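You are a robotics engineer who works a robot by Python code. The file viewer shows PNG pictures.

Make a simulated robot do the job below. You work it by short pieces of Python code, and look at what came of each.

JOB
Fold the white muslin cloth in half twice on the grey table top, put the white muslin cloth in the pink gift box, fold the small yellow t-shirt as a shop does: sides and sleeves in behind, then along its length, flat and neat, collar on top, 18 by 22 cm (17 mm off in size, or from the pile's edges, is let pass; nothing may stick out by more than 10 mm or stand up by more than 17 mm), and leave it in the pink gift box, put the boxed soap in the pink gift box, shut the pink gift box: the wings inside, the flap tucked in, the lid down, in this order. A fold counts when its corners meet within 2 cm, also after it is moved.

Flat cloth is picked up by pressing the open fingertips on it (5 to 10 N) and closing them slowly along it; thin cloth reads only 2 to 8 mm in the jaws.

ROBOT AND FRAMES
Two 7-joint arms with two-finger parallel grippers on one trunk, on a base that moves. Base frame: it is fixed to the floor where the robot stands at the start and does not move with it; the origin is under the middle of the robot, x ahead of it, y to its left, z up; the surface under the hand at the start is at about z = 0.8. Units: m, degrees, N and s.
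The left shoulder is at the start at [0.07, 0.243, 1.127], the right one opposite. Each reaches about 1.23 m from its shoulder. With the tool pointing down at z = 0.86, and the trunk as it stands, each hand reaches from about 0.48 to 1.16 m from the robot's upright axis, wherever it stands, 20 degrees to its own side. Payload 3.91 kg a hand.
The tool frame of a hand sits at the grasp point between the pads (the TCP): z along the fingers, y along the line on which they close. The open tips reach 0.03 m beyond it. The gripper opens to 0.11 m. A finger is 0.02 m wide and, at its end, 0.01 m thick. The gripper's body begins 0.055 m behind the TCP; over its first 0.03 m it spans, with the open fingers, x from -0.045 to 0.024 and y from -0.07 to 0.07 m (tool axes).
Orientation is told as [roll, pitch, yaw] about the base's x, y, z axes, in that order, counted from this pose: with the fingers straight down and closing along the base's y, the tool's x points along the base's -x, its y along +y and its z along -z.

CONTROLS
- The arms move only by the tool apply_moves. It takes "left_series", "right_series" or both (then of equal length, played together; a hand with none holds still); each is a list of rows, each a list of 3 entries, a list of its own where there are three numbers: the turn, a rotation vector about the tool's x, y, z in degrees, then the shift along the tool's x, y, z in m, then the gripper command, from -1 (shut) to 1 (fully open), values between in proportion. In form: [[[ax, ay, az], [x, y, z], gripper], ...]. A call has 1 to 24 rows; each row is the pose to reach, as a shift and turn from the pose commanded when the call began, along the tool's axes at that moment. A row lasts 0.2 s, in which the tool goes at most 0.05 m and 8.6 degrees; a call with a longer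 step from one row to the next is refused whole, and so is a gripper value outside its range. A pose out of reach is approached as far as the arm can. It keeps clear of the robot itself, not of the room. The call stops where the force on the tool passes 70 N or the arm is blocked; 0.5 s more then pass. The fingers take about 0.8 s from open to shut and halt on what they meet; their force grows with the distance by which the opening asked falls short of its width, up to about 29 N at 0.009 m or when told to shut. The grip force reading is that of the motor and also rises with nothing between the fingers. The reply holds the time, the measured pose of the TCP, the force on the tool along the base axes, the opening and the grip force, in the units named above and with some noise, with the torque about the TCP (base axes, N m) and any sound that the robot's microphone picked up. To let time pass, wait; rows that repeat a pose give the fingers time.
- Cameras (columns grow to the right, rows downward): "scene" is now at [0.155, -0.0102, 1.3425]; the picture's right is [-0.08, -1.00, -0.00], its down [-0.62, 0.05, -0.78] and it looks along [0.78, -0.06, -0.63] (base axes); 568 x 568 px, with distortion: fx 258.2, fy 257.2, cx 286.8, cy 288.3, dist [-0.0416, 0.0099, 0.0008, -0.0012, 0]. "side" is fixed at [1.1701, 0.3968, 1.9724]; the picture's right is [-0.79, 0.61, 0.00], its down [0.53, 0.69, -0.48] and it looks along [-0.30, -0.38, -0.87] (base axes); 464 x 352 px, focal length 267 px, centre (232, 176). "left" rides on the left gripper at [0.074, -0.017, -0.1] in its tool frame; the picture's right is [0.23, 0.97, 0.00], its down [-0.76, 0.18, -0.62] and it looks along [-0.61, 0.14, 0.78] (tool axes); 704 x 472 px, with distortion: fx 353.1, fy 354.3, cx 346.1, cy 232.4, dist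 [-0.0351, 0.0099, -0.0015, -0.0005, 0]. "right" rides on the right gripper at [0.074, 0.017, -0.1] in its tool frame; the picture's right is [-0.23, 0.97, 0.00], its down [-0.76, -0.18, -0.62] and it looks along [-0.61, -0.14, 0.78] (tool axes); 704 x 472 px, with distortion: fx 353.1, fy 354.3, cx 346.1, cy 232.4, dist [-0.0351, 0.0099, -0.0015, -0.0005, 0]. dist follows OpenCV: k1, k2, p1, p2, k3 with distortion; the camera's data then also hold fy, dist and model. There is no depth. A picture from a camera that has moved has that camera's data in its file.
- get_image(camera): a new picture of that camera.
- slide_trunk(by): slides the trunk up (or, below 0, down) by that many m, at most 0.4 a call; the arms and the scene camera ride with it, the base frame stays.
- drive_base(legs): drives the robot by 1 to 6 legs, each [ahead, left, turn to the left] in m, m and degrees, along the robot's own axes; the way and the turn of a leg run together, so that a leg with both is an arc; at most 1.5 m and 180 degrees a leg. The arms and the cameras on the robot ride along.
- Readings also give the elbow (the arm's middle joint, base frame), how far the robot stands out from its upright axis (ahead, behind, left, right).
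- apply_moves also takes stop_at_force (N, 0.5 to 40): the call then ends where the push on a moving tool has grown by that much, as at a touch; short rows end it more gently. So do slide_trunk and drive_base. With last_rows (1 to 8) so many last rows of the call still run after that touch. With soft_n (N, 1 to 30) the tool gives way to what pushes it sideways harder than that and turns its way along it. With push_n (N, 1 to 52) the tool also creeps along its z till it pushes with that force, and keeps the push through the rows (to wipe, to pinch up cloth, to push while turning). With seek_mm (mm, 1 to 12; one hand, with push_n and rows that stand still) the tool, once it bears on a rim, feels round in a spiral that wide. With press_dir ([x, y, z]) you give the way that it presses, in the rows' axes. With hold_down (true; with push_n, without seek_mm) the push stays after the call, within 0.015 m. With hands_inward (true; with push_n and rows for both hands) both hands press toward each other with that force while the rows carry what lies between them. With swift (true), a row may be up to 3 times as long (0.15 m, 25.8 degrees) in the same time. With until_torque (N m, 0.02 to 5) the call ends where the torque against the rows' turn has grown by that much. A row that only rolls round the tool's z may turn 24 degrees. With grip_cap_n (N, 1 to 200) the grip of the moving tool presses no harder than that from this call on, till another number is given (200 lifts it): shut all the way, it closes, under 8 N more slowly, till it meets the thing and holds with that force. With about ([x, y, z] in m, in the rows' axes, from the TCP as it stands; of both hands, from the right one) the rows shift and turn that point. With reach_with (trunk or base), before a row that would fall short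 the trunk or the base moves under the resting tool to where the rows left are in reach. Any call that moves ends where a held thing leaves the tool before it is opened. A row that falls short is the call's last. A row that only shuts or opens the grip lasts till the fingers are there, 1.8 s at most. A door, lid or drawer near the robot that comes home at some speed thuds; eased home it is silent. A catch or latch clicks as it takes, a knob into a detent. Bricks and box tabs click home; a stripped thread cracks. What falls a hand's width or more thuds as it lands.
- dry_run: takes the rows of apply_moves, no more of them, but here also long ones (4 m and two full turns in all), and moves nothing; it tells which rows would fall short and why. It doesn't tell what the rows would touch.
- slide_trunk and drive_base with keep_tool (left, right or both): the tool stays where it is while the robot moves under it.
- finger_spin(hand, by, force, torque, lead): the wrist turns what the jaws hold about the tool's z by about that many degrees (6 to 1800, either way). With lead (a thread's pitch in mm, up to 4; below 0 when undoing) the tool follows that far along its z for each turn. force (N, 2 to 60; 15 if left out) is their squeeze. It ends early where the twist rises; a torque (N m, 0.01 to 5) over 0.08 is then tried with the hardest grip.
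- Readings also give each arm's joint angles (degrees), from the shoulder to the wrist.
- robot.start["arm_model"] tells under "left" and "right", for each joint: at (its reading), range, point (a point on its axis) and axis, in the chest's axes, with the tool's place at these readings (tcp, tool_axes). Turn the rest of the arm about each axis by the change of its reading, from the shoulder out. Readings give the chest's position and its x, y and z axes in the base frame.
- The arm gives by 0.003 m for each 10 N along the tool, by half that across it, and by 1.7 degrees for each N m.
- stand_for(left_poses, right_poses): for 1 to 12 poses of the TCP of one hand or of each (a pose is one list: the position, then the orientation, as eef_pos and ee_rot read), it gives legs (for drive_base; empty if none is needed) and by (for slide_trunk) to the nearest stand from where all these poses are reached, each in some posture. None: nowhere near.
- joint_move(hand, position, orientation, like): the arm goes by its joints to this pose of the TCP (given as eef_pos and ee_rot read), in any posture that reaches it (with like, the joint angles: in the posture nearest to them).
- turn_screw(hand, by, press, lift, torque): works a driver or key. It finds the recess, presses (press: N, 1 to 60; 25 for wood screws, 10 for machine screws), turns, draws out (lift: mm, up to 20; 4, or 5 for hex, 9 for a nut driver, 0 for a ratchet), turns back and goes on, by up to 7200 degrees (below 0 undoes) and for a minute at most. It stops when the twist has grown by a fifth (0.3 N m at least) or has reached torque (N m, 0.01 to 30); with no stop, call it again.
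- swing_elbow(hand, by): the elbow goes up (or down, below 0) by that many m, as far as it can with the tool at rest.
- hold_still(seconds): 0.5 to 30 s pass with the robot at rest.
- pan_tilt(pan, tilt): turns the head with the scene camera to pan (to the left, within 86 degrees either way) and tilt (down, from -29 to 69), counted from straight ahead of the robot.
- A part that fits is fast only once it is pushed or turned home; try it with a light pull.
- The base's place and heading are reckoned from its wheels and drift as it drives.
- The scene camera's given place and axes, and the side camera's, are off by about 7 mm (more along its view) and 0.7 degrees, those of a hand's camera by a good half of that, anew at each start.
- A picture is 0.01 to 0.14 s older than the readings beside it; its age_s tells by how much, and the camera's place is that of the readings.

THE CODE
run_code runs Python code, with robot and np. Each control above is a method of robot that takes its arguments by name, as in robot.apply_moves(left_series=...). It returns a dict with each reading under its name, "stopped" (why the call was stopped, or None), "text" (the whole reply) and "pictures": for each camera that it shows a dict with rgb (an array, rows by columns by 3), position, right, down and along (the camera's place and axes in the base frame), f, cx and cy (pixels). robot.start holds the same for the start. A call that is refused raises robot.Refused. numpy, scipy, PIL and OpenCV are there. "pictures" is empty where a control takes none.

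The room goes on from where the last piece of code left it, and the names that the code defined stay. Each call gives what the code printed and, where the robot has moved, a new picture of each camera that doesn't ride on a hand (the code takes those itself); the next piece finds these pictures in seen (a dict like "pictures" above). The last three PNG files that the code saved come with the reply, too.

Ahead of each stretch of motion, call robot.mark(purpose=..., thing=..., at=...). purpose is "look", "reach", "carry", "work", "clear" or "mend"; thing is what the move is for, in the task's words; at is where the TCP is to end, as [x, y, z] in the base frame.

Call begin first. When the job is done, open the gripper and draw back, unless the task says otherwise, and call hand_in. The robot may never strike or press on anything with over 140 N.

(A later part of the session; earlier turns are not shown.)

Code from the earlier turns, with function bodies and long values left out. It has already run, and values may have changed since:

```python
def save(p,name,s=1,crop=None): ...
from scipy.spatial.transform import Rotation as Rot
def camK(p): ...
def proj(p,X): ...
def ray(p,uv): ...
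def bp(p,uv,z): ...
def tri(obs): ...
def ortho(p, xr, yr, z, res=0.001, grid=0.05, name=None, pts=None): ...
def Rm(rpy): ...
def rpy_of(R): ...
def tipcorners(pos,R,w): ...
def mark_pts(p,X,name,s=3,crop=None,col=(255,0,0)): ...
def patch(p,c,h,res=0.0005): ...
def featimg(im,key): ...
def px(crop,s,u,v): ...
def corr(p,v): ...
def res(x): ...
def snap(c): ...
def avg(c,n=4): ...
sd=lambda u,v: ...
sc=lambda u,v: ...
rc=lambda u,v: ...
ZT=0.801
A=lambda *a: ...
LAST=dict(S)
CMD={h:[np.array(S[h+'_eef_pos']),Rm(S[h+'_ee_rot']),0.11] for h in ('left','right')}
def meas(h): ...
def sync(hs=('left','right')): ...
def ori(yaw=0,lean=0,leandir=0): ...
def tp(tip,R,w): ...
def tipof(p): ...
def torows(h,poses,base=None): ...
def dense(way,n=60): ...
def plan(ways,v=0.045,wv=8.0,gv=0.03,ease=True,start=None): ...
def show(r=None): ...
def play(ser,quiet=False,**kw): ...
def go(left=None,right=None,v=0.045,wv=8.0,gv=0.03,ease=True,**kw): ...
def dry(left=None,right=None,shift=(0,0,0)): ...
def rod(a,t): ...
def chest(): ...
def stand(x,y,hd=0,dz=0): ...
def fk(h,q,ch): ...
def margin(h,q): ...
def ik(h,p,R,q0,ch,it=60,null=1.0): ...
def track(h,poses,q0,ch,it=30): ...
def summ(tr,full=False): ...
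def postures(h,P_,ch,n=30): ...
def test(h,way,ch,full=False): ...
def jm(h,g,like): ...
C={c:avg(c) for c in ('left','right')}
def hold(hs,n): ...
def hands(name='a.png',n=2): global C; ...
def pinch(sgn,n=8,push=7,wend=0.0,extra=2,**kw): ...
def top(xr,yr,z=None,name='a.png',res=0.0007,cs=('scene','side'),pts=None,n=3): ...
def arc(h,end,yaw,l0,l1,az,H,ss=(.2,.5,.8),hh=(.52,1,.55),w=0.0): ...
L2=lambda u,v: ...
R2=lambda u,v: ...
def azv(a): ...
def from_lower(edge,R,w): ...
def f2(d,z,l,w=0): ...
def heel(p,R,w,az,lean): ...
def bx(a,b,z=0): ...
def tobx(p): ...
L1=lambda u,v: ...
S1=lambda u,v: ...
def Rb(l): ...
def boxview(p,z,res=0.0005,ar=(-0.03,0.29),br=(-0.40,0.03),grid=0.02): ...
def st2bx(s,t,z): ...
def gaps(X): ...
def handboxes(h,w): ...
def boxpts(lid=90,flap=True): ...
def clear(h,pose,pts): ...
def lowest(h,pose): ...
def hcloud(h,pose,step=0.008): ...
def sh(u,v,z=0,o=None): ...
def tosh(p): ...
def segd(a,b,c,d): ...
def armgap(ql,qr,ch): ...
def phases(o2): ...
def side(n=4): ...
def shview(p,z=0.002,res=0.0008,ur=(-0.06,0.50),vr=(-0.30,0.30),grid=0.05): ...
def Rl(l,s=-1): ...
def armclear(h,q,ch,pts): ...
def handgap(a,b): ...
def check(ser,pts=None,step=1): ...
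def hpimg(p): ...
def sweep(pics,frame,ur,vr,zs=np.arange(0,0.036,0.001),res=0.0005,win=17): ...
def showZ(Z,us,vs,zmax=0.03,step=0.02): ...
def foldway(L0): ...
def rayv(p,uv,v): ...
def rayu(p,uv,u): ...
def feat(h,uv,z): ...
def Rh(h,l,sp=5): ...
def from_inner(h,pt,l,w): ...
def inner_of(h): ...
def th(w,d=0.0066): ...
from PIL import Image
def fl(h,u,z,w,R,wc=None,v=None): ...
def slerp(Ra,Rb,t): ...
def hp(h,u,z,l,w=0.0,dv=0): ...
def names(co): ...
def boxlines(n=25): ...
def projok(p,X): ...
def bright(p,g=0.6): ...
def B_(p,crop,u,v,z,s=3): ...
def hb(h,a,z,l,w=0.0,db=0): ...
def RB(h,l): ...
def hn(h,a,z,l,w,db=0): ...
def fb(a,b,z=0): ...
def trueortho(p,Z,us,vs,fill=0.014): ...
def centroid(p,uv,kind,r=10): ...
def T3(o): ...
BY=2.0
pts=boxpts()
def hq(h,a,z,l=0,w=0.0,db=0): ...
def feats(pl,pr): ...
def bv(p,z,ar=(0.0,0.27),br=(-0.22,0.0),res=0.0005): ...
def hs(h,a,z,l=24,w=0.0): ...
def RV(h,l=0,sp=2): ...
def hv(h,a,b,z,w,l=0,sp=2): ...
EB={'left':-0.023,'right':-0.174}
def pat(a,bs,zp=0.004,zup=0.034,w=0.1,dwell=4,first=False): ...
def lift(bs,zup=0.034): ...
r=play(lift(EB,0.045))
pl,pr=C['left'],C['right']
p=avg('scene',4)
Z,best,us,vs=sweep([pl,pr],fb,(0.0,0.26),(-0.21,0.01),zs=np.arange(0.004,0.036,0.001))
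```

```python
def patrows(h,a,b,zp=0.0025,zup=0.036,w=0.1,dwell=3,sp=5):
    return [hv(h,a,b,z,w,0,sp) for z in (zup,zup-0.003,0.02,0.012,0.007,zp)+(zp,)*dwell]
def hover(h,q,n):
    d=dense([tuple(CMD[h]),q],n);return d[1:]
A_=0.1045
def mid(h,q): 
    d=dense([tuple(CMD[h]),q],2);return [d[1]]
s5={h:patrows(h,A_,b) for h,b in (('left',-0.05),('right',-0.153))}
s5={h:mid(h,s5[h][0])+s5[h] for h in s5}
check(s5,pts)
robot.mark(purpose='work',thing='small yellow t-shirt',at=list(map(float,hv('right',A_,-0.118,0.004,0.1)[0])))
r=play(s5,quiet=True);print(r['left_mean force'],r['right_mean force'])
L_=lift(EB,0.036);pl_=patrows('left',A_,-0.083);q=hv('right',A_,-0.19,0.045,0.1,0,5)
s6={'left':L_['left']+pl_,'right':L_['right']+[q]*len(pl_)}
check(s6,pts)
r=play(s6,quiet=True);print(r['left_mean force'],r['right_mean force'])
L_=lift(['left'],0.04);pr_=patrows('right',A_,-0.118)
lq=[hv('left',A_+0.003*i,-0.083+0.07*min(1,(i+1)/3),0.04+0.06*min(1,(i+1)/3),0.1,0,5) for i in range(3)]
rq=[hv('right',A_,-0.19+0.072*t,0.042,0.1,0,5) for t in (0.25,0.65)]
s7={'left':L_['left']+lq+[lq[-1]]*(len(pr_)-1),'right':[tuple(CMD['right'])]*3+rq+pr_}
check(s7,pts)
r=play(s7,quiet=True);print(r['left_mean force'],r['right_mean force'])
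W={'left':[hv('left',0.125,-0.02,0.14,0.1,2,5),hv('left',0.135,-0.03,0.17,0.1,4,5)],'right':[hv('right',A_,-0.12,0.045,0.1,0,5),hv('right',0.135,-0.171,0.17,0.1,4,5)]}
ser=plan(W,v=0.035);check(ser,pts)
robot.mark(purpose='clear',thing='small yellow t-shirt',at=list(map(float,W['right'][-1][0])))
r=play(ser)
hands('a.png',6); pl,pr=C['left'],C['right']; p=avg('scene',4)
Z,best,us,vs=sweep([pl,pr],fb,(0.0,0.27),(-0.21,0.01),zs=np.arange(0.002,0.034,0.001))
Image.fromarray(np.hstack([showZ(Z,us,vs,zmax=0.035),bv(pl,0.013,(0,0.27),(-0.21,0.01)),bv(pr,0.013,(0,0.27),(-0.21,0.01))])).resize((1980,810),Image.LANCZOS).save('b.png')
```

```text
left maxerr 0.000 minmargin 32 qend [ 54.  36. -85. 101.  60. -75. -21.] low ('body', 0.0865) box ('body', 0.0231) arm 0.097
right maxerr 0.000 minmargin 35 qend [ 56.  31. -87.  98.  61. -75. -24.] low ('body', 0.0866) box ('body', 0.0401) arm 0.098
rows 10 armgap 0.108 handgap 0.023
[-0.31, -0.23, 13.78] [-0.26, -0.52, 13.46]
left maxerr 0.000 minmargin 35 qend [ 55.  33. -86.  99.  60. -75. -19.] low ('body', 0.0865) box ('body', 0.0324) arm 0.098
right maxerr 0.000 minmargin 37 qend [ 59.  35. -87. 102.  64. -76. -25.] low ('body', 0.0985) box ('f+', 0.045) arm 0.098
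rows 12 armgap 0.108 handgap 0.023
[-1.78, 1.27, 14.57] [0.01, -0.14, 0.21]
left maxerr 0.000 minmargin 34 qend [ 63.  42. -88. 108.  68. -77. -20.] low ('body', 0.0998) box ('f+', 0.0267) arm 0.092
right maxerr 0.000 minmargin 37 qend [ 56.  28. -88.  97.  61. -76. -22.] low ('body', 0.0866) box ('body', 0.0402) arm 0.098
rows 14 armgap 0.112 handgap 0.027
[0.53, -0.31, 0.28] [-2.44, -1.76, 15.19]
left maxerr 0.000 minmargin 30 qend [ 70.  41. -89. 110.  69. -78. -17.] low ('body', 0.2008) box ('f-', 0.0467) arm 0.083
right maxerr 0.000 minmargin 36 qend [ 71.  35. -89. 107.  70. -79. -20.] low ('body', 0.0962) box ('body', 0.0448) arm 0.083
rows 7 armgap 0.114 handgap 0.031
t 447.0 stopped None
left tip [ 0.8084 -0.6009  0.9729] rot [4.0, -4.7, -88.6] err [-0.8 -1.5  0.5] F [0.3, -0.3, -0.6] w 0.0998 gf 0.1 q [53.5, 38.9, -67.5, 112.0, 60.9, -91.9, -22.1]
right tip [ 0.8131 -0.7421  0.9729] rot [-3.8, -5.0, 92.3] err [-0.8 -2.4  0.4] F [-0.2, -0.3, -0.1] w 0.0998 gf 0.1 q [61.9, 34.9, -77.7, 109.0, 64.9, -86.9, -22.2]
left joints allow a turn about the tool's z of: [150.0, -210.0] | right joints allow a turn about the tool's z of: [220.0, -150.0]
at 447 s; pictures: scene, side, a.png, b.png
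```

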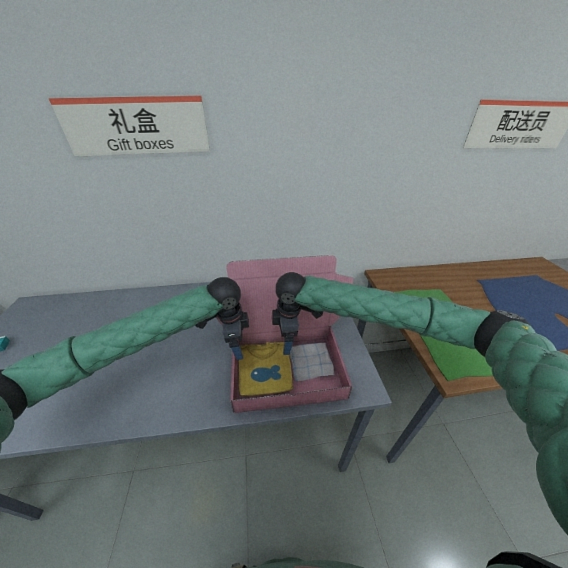

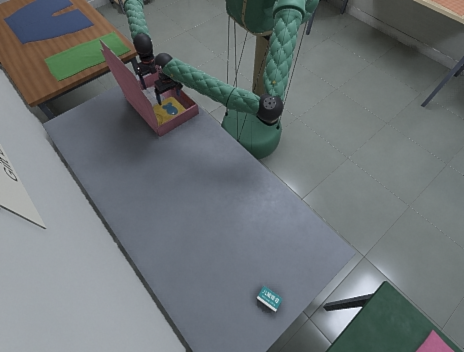

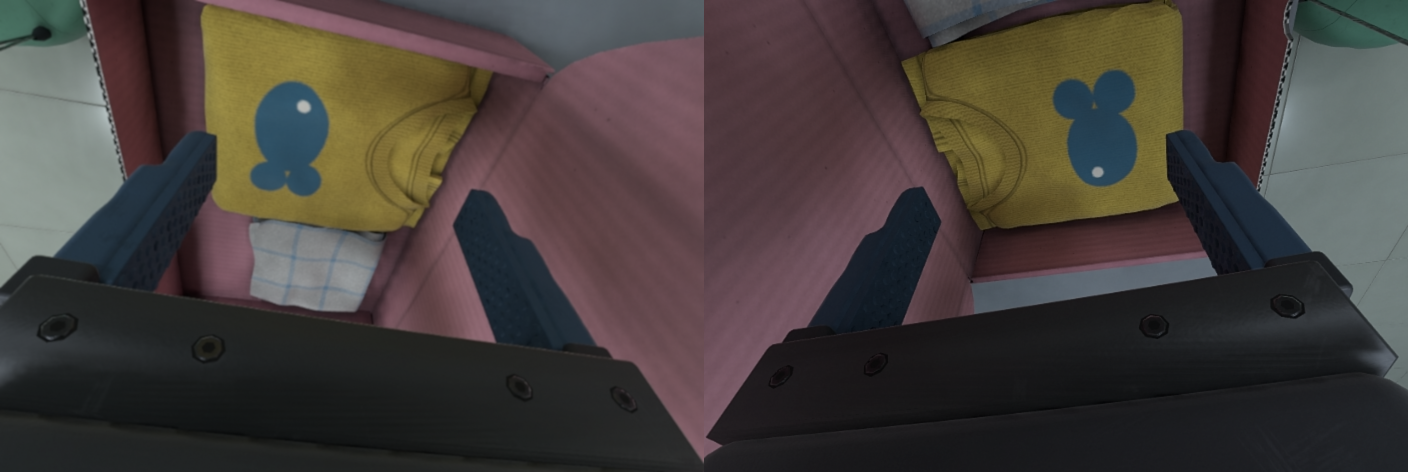

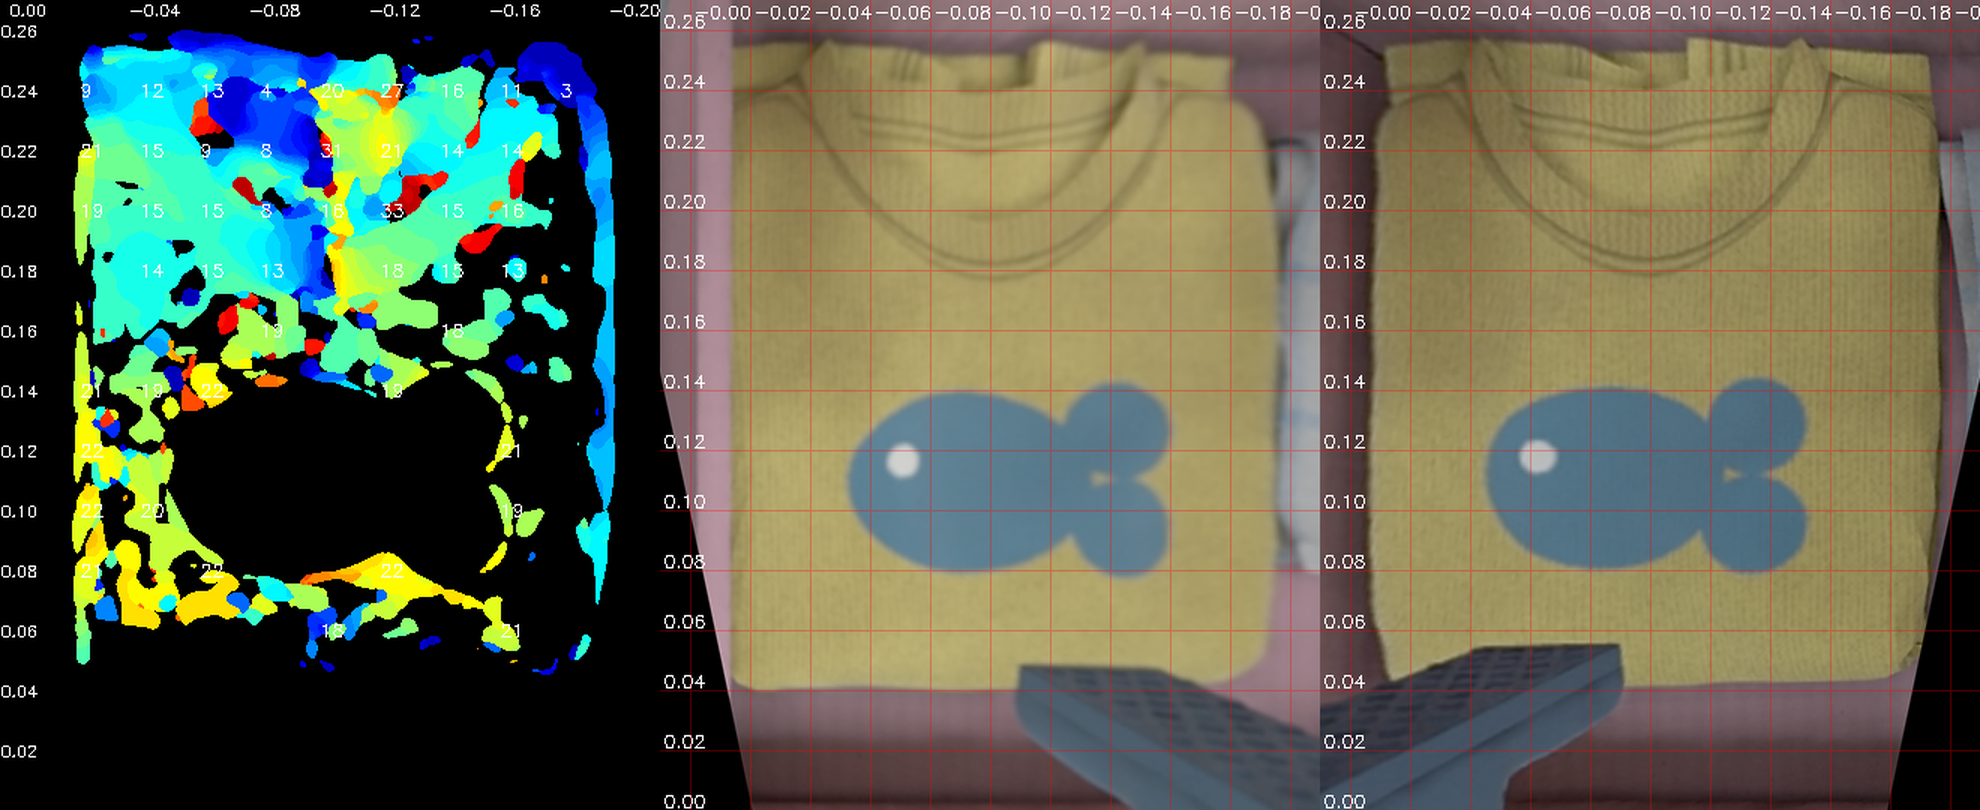

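```python
shirt_final={'left':pl,'right':pr,'scene':p}
s_=side(4)
print(np.array(ortho(s_,(0.9,1.1),(0.31,0.51),ZT+0.033,res=0.0003,grid=0.02,name='a.png')).shape)
SP=A(0.995,0.409,ZT+0.012)
for y in (-0.3,-0.25,-0.2,-0.15):
    ch0=chest(); ch=(ch0[0]+A(0,y+0.6893,0),ch0[1])
    st=tuple(CMD['left']); st=(st[0]+A(0,y+0.6893,0),st[1],st[2])
    d=dense([st,tp(SP+A(-0.03,0,0.12),ori(16),0.11),tp(SP,ori(16),0.11)],10)
    tr=track('left',d,LAST['left_joint angles'],ch);print(y,summ(tr),tr[-1][0].round(0),tr[-1][3].round(2))
```

```text
(667, 667, 3)
-0.3 maxerr 0.000 minmargin 29 [ 57.  47. -67.  41.  77. -72.   8.] [0.53 0.31 1.19]
-0.25 maxerr 0.000 minmargin 29 [ 57.  48. -70.  49.  77. -72.  15.] [0.52 0.37 1.2 ]
-0.2 maxerr 0.000 minmargin 29 [ 57.  48. -72.  55.  76. -72.  22.] [0.52 0.42 1.2 ]
-0.15 maxerr 0.000 minmargin 29 [ 57.  48. -73.  59.  75. -72.  27.] [0.52 0.47 1.2 ]
at 447 s; pictures: a.png
```

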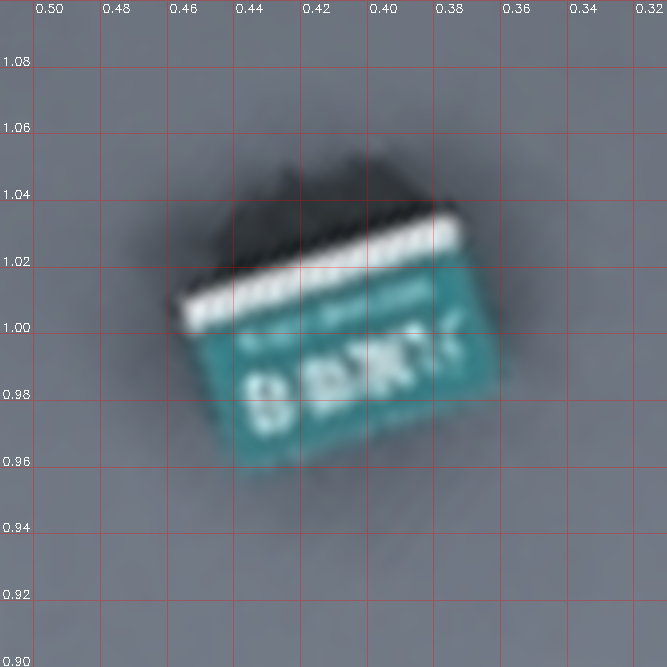

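```python
def drive(legs,**kw):
    w={h:CMD[h][2] for h in CMD}
    r=robot.drive_base(legs=legs,**kw); LAST.update(r); sync()
    for h in CMD: CMD[h][2]=w[h]
    show(r);print(r['robot x, y, heading']);return r
robot.mark(purpose='reach',thing='boxed soap',at=[0.996,0.409,0.843])
r=drive([[-0.006,0.42,0]])
p=avg('scene',5); s_=side(4)
a1=np.array(ortho(p,(0.9,1.1),(0.31,0.51),ZT+0.033,res=0.0003,grid=0.02))
Image.fromarray(a1).save('a.png')
```

```text
t 450.0 stopped None
left tip [ 0.8068 -0.1806  0.9734] rot [4.0, -4.6, -88.0] err [0. 0. 0.] F [0.2, -0.8, -0.1] w 0.0998 gf 0.0 q [53.5, 38.7, -67.5, 112.0, 60.9, -92.0, -22.1]
right tip [ 0.8127 -0.3213  0.9726] rot [-3.8, -5.1, 92.9] err [0. 0. 0.] F [-0.3, 0.0, -0.1] w 0.0998 gf 0.1 q [61.9, 35.0, -77.6, 109.0, 64.9, -86.8, -22.3]
[0.1085, -0.2736, -0.2]
at 450 s; pictures: scene, side, a.png
```

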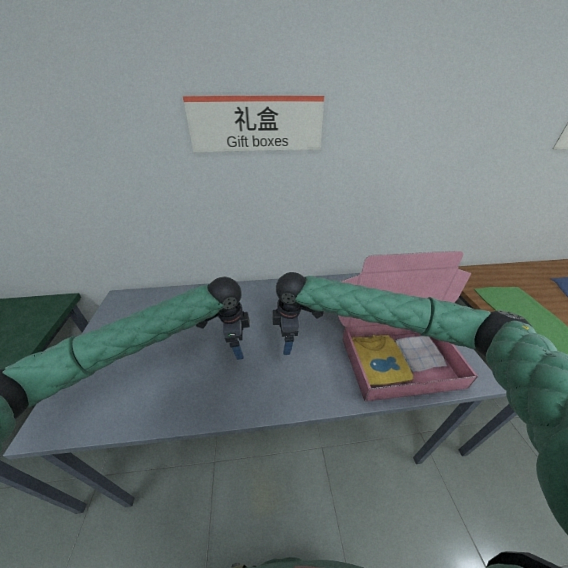

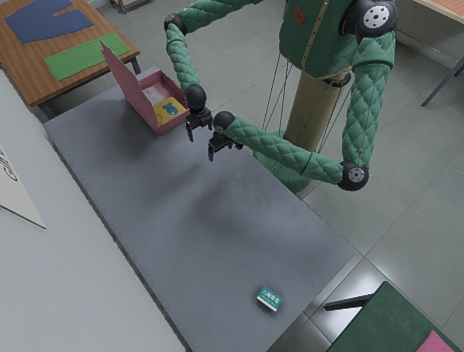

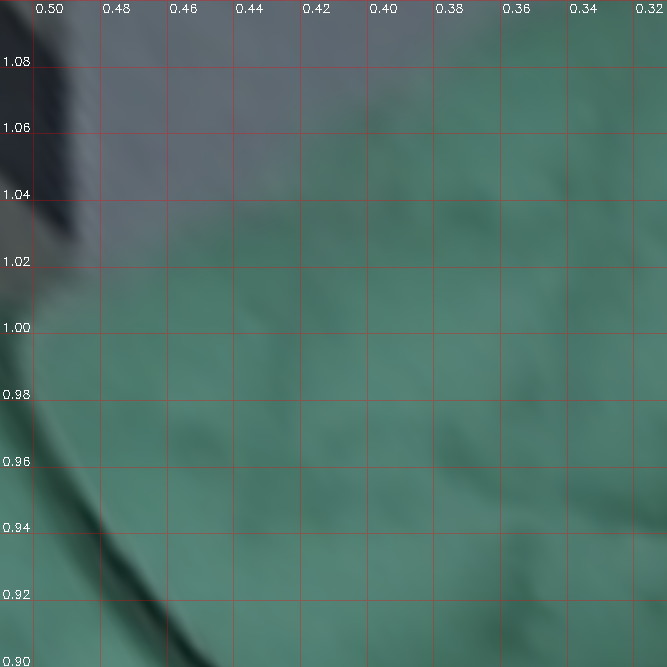

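```python
CB={'left':-0.004,'right':-0.357}; AH=0.259; ZH=0.872
def lidframe(phi):
    """l: from hinge to flap, n: out of the inner face"""
    c,s=np.cos(np.radians(phi)),np.sin(np.radians(phi))
    return -azv(BY)*c+A(0,0,s), -azv(BY)*s-A(0,0,c)
def wingpose(h,th,r=0.028,l=0.185,phi=90,tilt=15,w=0.0,off=0.0):
    el,en=lidframe(phi);eo=azv(BY+90)*(1 if h=='left' else -1)
    t=np.radians(th);d=eo*np.cos(t)+en*np.sin(t);nn=-eo*np.sin(t)+en*np.cos(t)
    tl=np.radians(tilt);z=-d*np.cos(tl)-el*np.sin(tl);x=el*np.cos(tl)-d*np.sin(tl)
    R=np.column_stack([x,np.cross(z,x),z])
    return tp(bx(AH,CB[h],ZH)+el*l+d*r+nn*off,R,w)
for (x,y,dz) in ((0.11,-0.755,0),(0.2,-0.755,0),(0.11,-0.755,-0.15),(0.2,-0.755,-0.15)):
    sft=A(x-0.1085,y+0.2736,dz);ch0=chest(); ch=(ch0[0]+sft,ch0[1])
    for h in ('left','right'):
        st=tuple(CMD[h]); st=(st[0]+sft,st[1],st[2])
        d=dense([st,wingpose(h,0,r=0.09)],20)+[wingpose(h,t) for t in range(0,141,7)]
        tr=track(h,d,LAST[h+'_joint angles'],ch);print((x,y,dz),h,summ(tr[:21]),summ(tr[21:]),tr[21][0].round(0),tr[34][0].round(0),tr[-1][0].round(0))
```

```text
(0.11, -0.755, 0) left maxerr 0.000 minmargin 24 maxerr 0.000 minmargin 17 [ 56.  53. -71.  86. -31.  55. -92.] [ 50.  49. -77. 120. -16. -72. -92.] [  20.    2.  -29.  103.  -62.  -94. -119.]
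(0.11, -0.755, 0) right maxerr 0.000 minmargin 24 maxerr 0.000 minmargin 17 [ 58.  49. -71.  81. -32.  60. -92.] [ 52.  48. -79. 118. -15. -67. -92.] [  23.    5.  -34.  102.  -57.  -95. -117.]
(0.2, -0.755, 0) left maxerr 0.000 minmargin 20 maxerr 0.000 minmargin 14 [ 52.  61. -71.  99. -30.  49. -92.] [ 41.  52. -73. 130. -21. -77. -94.] [  10.   -1.  -28.  114.  -69.  -92. -124.]
(0.2, -0.755, 0) right maxerr 0.000 minmargin 23 maxerr 0.000 minmargin 16 [ 54.  56. -71.  95. -32.  54. -92.] [ 45.  51. -76. 128. -20. -73. -94.] [  12.    1.  -31.  113.  -65.  -92. -123.]
(0.11, -0.755, -0.15) left maxerr 0.331 minmargin 0 maxerr 0.322 minmargin 0 [  34.   14.    5.   93.   91. -102. -172.] [ 62.  51. -75. 127.  -2. -78. -98.] [  30.    1.  -29.  109.  -60. -101. -133.]
(0.11, -0.755, -0.15) right maxerr 0.345 minmargin 0 maxerr 0.335 minmargin 0 [  37.   12.    4.   88.   91. -105. -172.] [ 64.  50. -77. 126.  -0. -73. -99.] [  35.    7.  -37.  109.  -51. -106. -127.]
(0.2, -0.755, -0.15) left maxerr 0.297 minmargin 0 maxerr 0.291 minmargin 0 [  27.   12.   11.  106.   91. -106. -172.] [ 56.  54. -72. 138.  -5. -85. -99.] [  20.   -5.  -27.  120.  -69.  -98. -140.]
(0.2, -0.755, -0.15) right maxerr 0.308 minmargin 0 maxerr 0.301 minmargin 0 [  30.   10.    9.  102.   92. -108. -172.] [  58.   53.  -73.  136.   -4.  -80. -100.] [  22.   -3.  -29.  120.  -64.  -99. -139.]
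at 450 s; pictures: none, as the robot has not moved
```

```python
Rw=wingpose('right',0)[1]
WAITR=tp(A(0.80,-0.585,1.07),Rw,0.045)
print(np.degrees(Rot.from_matrix(CMD['right'][1].T@Rw).magnitude()))
RS=ori(18)
W={'left':[tp(A(0.93,0.2,0.965),slerp(CMD['left'][1],RS,0.68),0.107),tp(A(0.985,0.405,ZT+0.095),RS,0.11)],
   'right':[tp(A(0.80,-0.46,1.045),slerp(CMD['right'][1],Rw,0.6),0.07),WAITR]}
ser=plan(W);T=check(ser,pts);print(dry(ser['left'],ser['right']))
```

```text
177.134745261871
left maxerr 0.000 minmargin 29 qend [ 62.  53. -73.  56.  80. -76.  19.] low ('body', 0.18) box ('body2', 0.3181) arm 0.343
right maxerr 0.000 minmargin 18 qend [ 49.  67. -67.  98. -27.  61. -97.] low ('body', 0.214) box ('body', 0.0611) arm 0.077
rows 24 armgap 0.172 handgap 0.086
every row is in reach
at 450 s; pictures: scene, side
```

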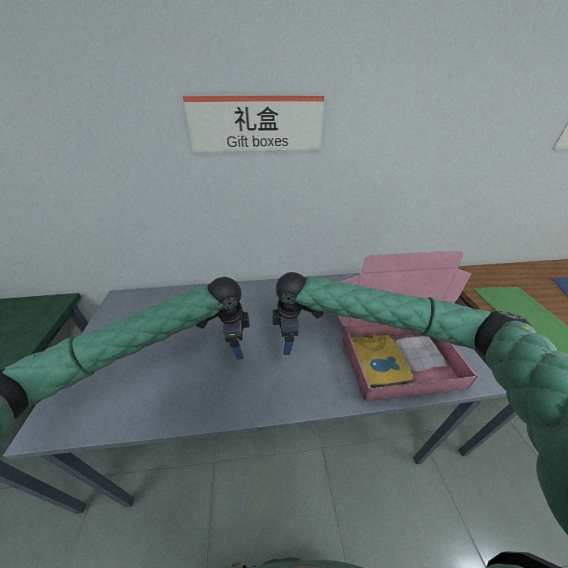

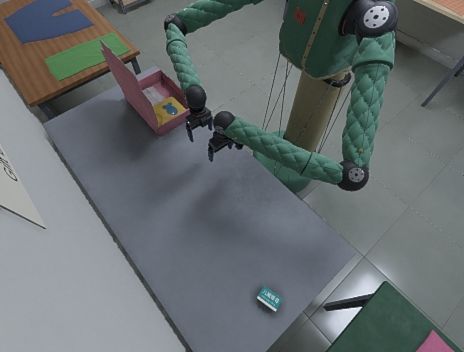

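```python
_wp=wingpose
def wingpose(h,th,**kw):
    p_,R,w=_wp(h,th,**kw);return (p_,R@np.diag([-1.,-1.,1.]),w)
for (x,y,dz) in ((0.11,-0.755,0),):
    sft=A(x-0.1085,y+0.2736,dz);ch0=chest(); ch=(ch0[0]+sft,ch0[1])
    for h in ('left','right'):
        st=tuple(CMD[h]); st=(st[0]+sft,st[1],st[2])
        d=dense([st,wingpose(h,0,r=0.09)],20)+[wingpose(h,t) for t in range(0,141,7)]
        tr=track(h,d,LAST[h+'_joint angles'],ch);print((x,y,dz),h,summ(tr[:21]),summ(tr[21:]),tr[21][0].round(0),tr[34][0].round(0),tr[-1][0].round(0))
Rw=wingpose('right',0)[1]
WAITR=tp(A(0.80,-0.585,1.09),Rw,0.045)
W={'left':[tp(A(0.93,0.2,0.965),slerp(CMD['left'][1],RS,0.68),0.107),tp(A(0.985,0.405,ZT+0.095),RS,0.11)],
   'right':[tp(A(0.80,-0.49,1.06),slerp(CMD['right'][1],Rw,0.65),0.065),WAITR]}
ser=plan(W);T=check(ser,pts);print(dry(ser['left'],ser['right']))
```

```text
(0.11, -0.755, 0) left maxerr 0.000 minmargin 29 maxerr 0.000 minmargin 20 [ 30.  34. -20.  86. 111. -78. -71.] [  7.  10. -15. 120. -17. -54.  25.] [ 18.  -3. -24. 103. -67. -88.  58.]
(0.11, -0.755, 0) right maxerr 0.000 minmargin 31 maxerr 0.000 minmargin 21 [ 34.  32. -24.  81. 112. -81. -74.] [  8.  10. -16. 118. -12. -52.  22.] [ 19.  -2. -26. 102. -63. -87.  58.]
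left maxerr 0.000 minmargin 29 qend [ 63.  53. -74.  56.  80. -76.  19.] low ('body', 0.18) box ('body2', 0.3231) arm 0.347
right maxerr 0.000 minmargin 32 qend [ 18.  46. -13.  99. 121. -81. -72.] low ('cam', 0.2268) box ('body', 0.0567) arm 0.076
rows 16 armgap 0.183 handgap 0.098
every row is in reach
at 450 s; pictures: scene, side
```

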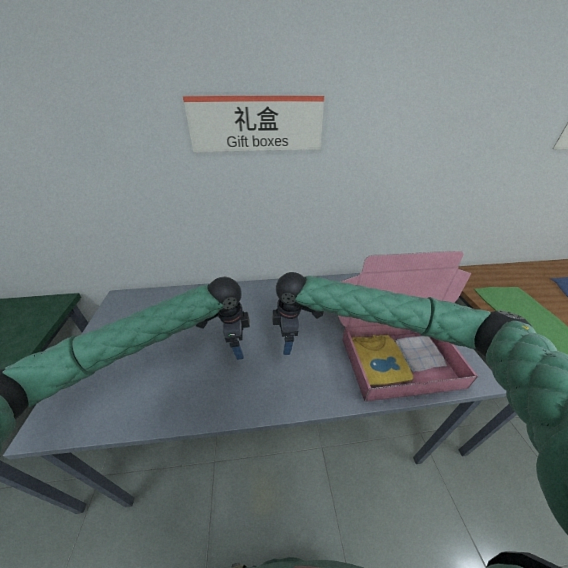

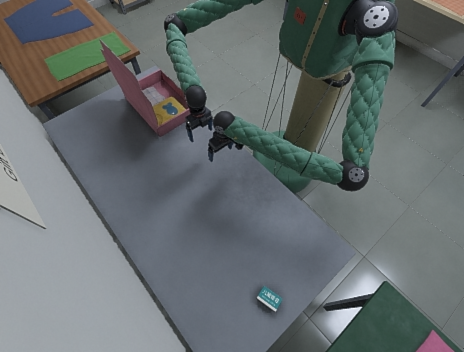

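```python
robot.mark(purpose='reach',thing='boxed soap',at=[0.996,0.409,0.843])
r=play(ser)
pl=avg('left',4);p=avg('scene',4)
Image.fromarray(pl['rgb']).save('b.png')
Image.fromarray(np.hstack([np.array(ortho(q,(0.92,1.08),(0.33,0.49),ZT+0.033,res=0.00025,grid=0.02)) for q in (pl,p)])).save('a.png')
```

```text
t 454.6 stopped None
left tip [0.9855 0.4066 0.8957] rot [-0.3, -0.1, 18.0] err [ 0.4  1.7 -0.3] F [0.3, -0.6, 0.5] w 0.1088 gf 0.1 q [51.0, 50.7, -49.1, 57.1, 65.9, -83.7, 17.3]
right tip [ 0.8004 -0.5823  1.09  ] rot [0.1, -75.0, 91.9] err [0.4 2.7 0. ] F [-1.2, -0.7, 0.8] w 0.0438 gf 0.1 q [32.1, 63.4, -42.0, 100.5, 141.3, -65.2, -86.1]
left joints allow a turn about the tool's z of: [190.0, -160.0] | right joints allow a turn about the tool's z of: [270.0, -100.0]
at 455 s; pictures: scene, side, b.png, a.png
```

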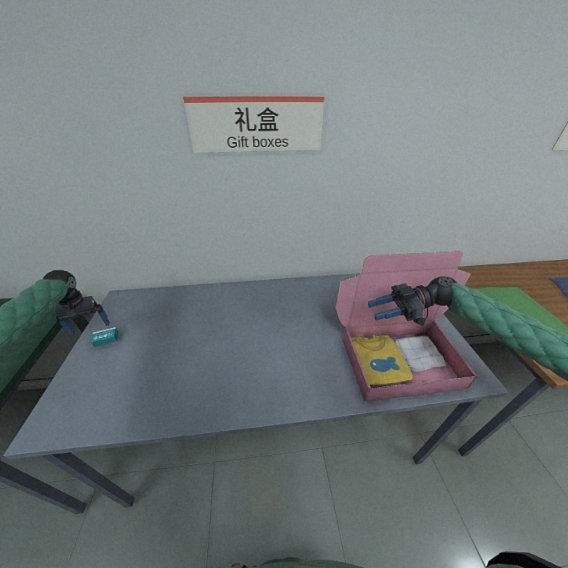

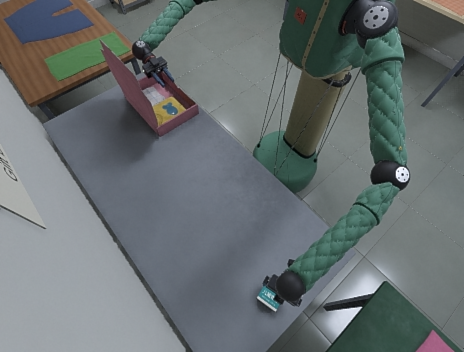

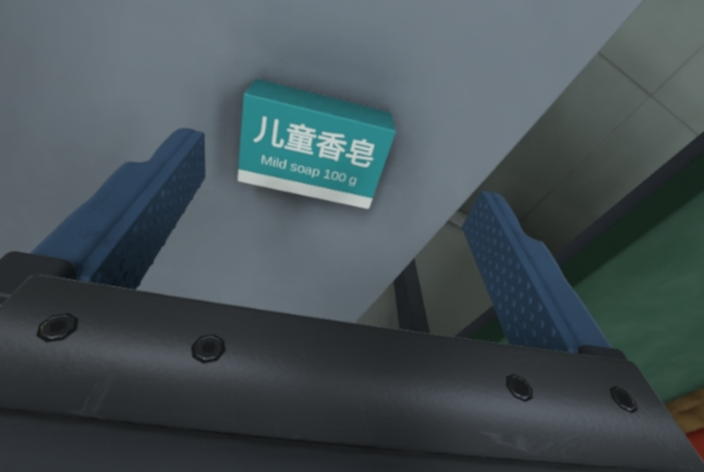

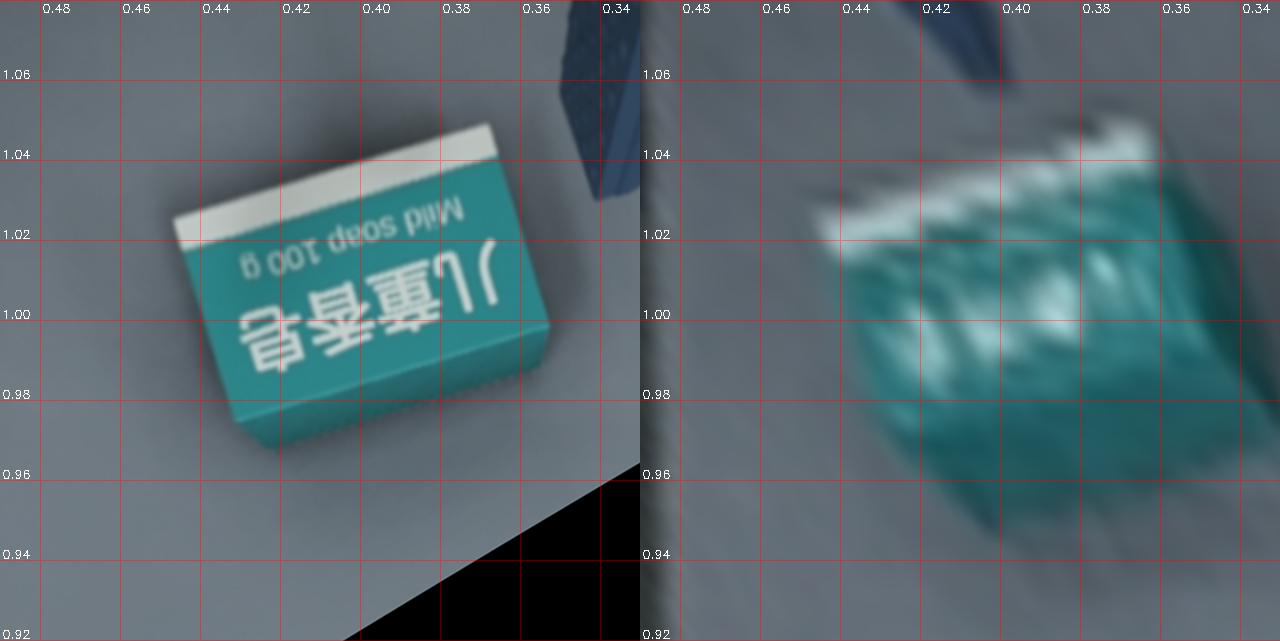

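```python
RS=ori(16.8);SC=A(1.012,0.3997,0)-A(0.0004,0.0015,0)
ways=[tp(SC+A(-0.002,0,ZT+0.05),RS,0.11),tp(SC+A(0,0,ZT+0.007),RS,0.11)]
ser=plan({'left':ways},v=0.022)
robot.mark(purpose='reach',thing='boxed soap',at=list(map(float,ways[-1][0])))
r=play(ser,quiet=True);print(r['left_contact_force'])
g=(ways[-1][0],RS,0.0)
r=play({'left':[g]*4},grip_cap_n=7)
Image.fromarray(avg('left',2)['rgb']).save('a.png')
```

```text
[0.9, -0.6, 0.4]
t 459.2 stopped None
left tip [1.0121 0.3999 0.8074] rot [-0.2, -0.1, 16.6] err [ 0.4  1.8 -0.6] F [1.0, -0.5, 2.6] w 0.0848 gf 7.6 q [52.3, 42.8, -51.3, 42.2, 64.3, -76.8, 9.9]
right tip [ 0.8    -0.5834  1.0901] rot [0.1, -75.0, 91.9] err [-0.   1.6  0.1] F [-1.0, -0.7, 0.6] w 0.0438 gf 0.1 q [32.1, 63.5, -41.9, 100.7, 141.4, -65.2, -86.0]
left joints allow a turn about the tool's z of: [180.0, -170.0]
at 459 s; pictures: scene, side, a.png
```

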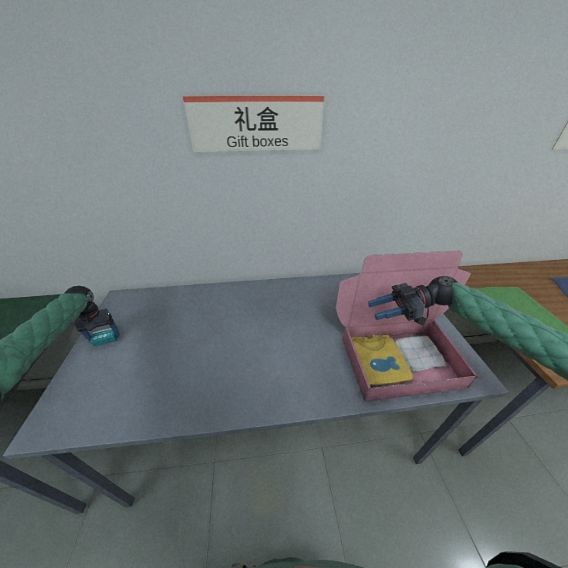

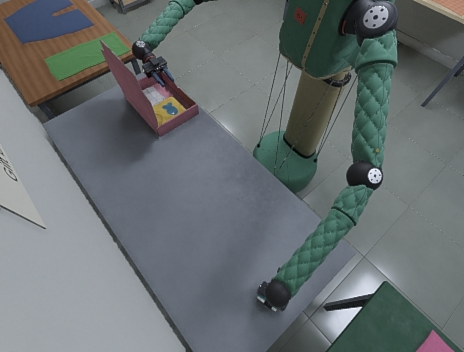

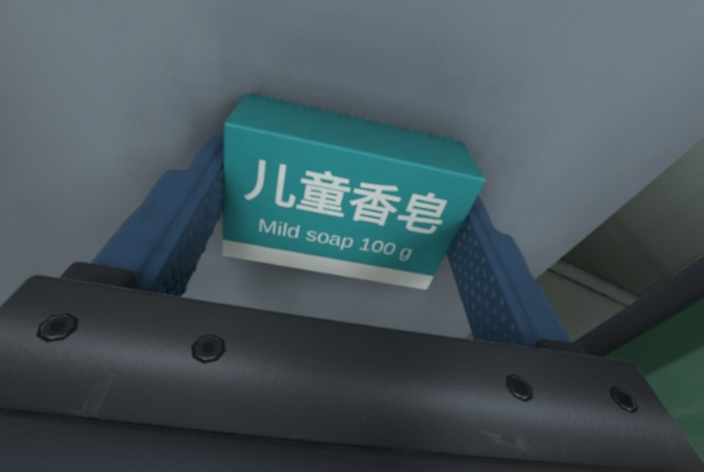

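```python
pl=avg('left',4)
cs_=[(224,122),(484,179),(429,289),(222,256)]
for z in (0.026,0.028,0.03,0.032):
    Q=np.array([np.array(bp(pl,c,ZT+z)).reshape(-1) for c in cs_]);pm,Rmm=meas('left')
    print(z,np.round(np.linalg.norm(Q-np.roll(Q,1,0),axis=1),4),np.round((Q.mean(0)-pm)@Rmm,4),np.round(((Q[1]-Q[0])@Rmm),4))
RP=ori(2.0)
ways=[tp(SC+A(0,0,ZT+0.05),RS,0.0),tp(A(0.92,0.18,0.925),ori(12),0.0),tp(A(0.734,-0.37,0.925),RP,0.0)]
ser=plan({'left':ways});T=check(ser,pts);print(dry(left=ser['left']))
robot.mark(purpose='carry',thing='boxed soap',at=[0.734,-0.857,0.84])
r=play(ser)
if not r['stopped'] and r['left_grip_width']>0.08:
    r=drive([[0.0,-0.487,0]])
    hands('a.png',4);pl,pr=C['left'],C['right'];p=avg('scene',4)
    mark_pts(p,boxlines(),'b.png',s=4,crop=(130,200,430,450),col=(0,255,0));
```

```text
0.026 [0.0562 0.0858 0.0551 0.0875] [-0.0043  0.0001  0.0104] [ 0.      0.0858 -0.0003]
0.028 [0.0551 0.0842 0.0541 0.0859] [-0.0028 -0.0002  0.0084] [ 0.      0.0842 -0.0003]
0.03 [0.0541 0.0825 0.053  0.0842] [-0.0014 -0.0005  0.0064] [ 0.      0.0825 -0.0003]
0.032 [0.053  0.0809 0.0519 0.0825] [ 0.0001 -0.0008  0.0044] [ 0.      0.0809 -0.0003]
left maxerr 0.000 minmargin 33 qend [ 71.  20. -97. 105.  70. -82.  89.] low ('body', 0.1183) box ('body', 0.1626) arm 0.188
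rows 21 armgap 0.253 handgap 0.155
every row is in reach
t 464.4 stopped None
left tip [ 0.7341 -0.3681  0.9249] rot [-0.2, 0.1, 2.0] err [ 0.1  2.  -0.1] F [0.3, 0.0, -0.7] w 0.0848 gf 7.5 q [48.6, 19.0, -70.4, 106.4, 52.7, -102.4, 78.4]
right tip [ 0.7999 -0.5846  1.0897] rot [0.1, -75.0, 91.9] err [-0.1  0.4 -0.3] F [-1.2, -0.7, 0.6] w 0.0438 gf 0.1 q [32.2, 63.4, -42.1, 100.8, 141.1, -64.9, -85.7]
left joints allow a turn about the tool's z of: [260.0, -100.0]
t 468.0 stopped None
left tip [ 0.7321 -0.8521  0.9249] rot [-0.1, 0.1, 1.6] err [0. 0. 0.] F [0.6, -0.7, -0.8] w 0.0848 gf 7.5 q [48.6, 19.1, -70.4, 106.5, 52.7, -102.4, 78.4]
right tip [ 0.7967 -1.0691  1.0896] rot [0.0, -75.1, 91.6] err [0. 0. 0.] F [-1.4, -1.1, 0.7] w 0.0438 gf 0.1 q [32.3, 63.3, -42.2, 101.0, 140.9, -64.8, -85.5]
[0.1116, -0.7516, -0.7]
at 468 s; pictures: scene, side, a.png, b.png
```

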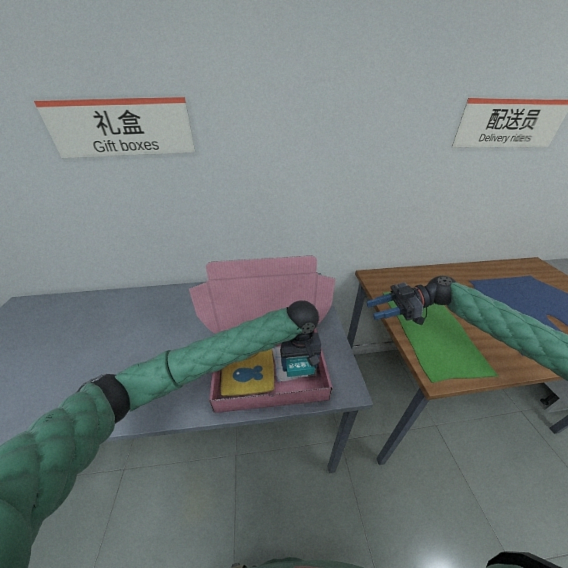

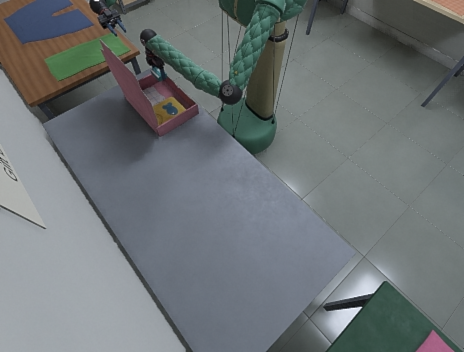

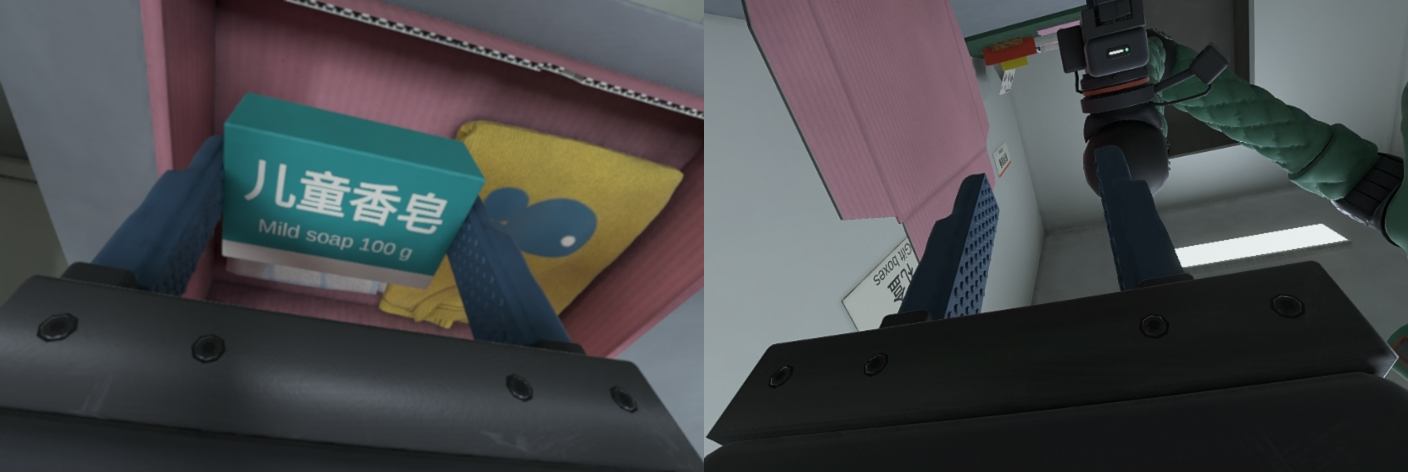

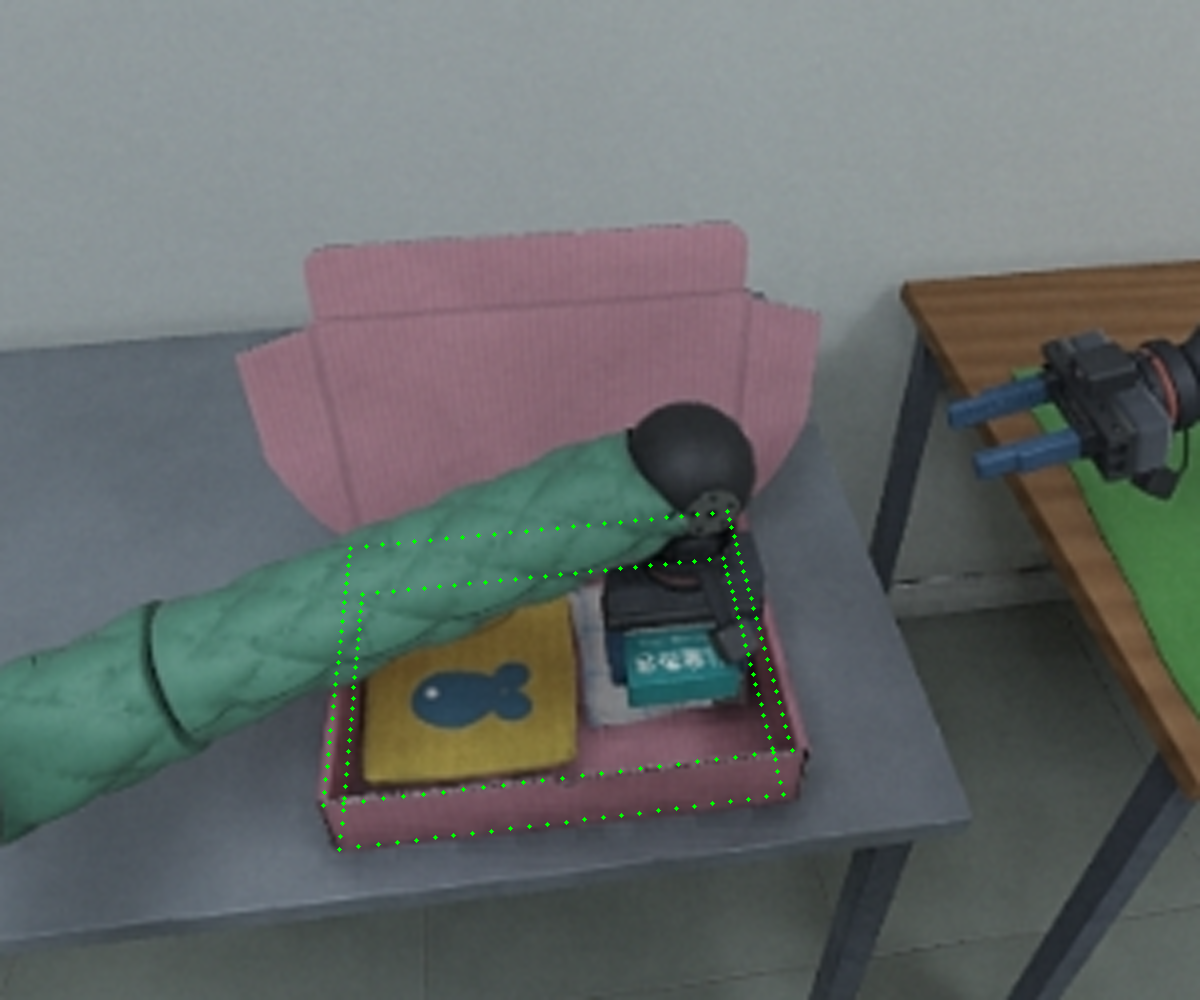

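```python
mark_pts(bright(pl),projok(pl,boxlines(40)),'a.png',s=2.5,crop=(0,0,704,380),col=(0,255,0))
Image.fromarray(bv(p,0.004,(0.0,0.15),(-0.38,-0.15),res=0.00025)).save('b.png')
```

```text
at 468 s; pictures: a.png, b.png
```

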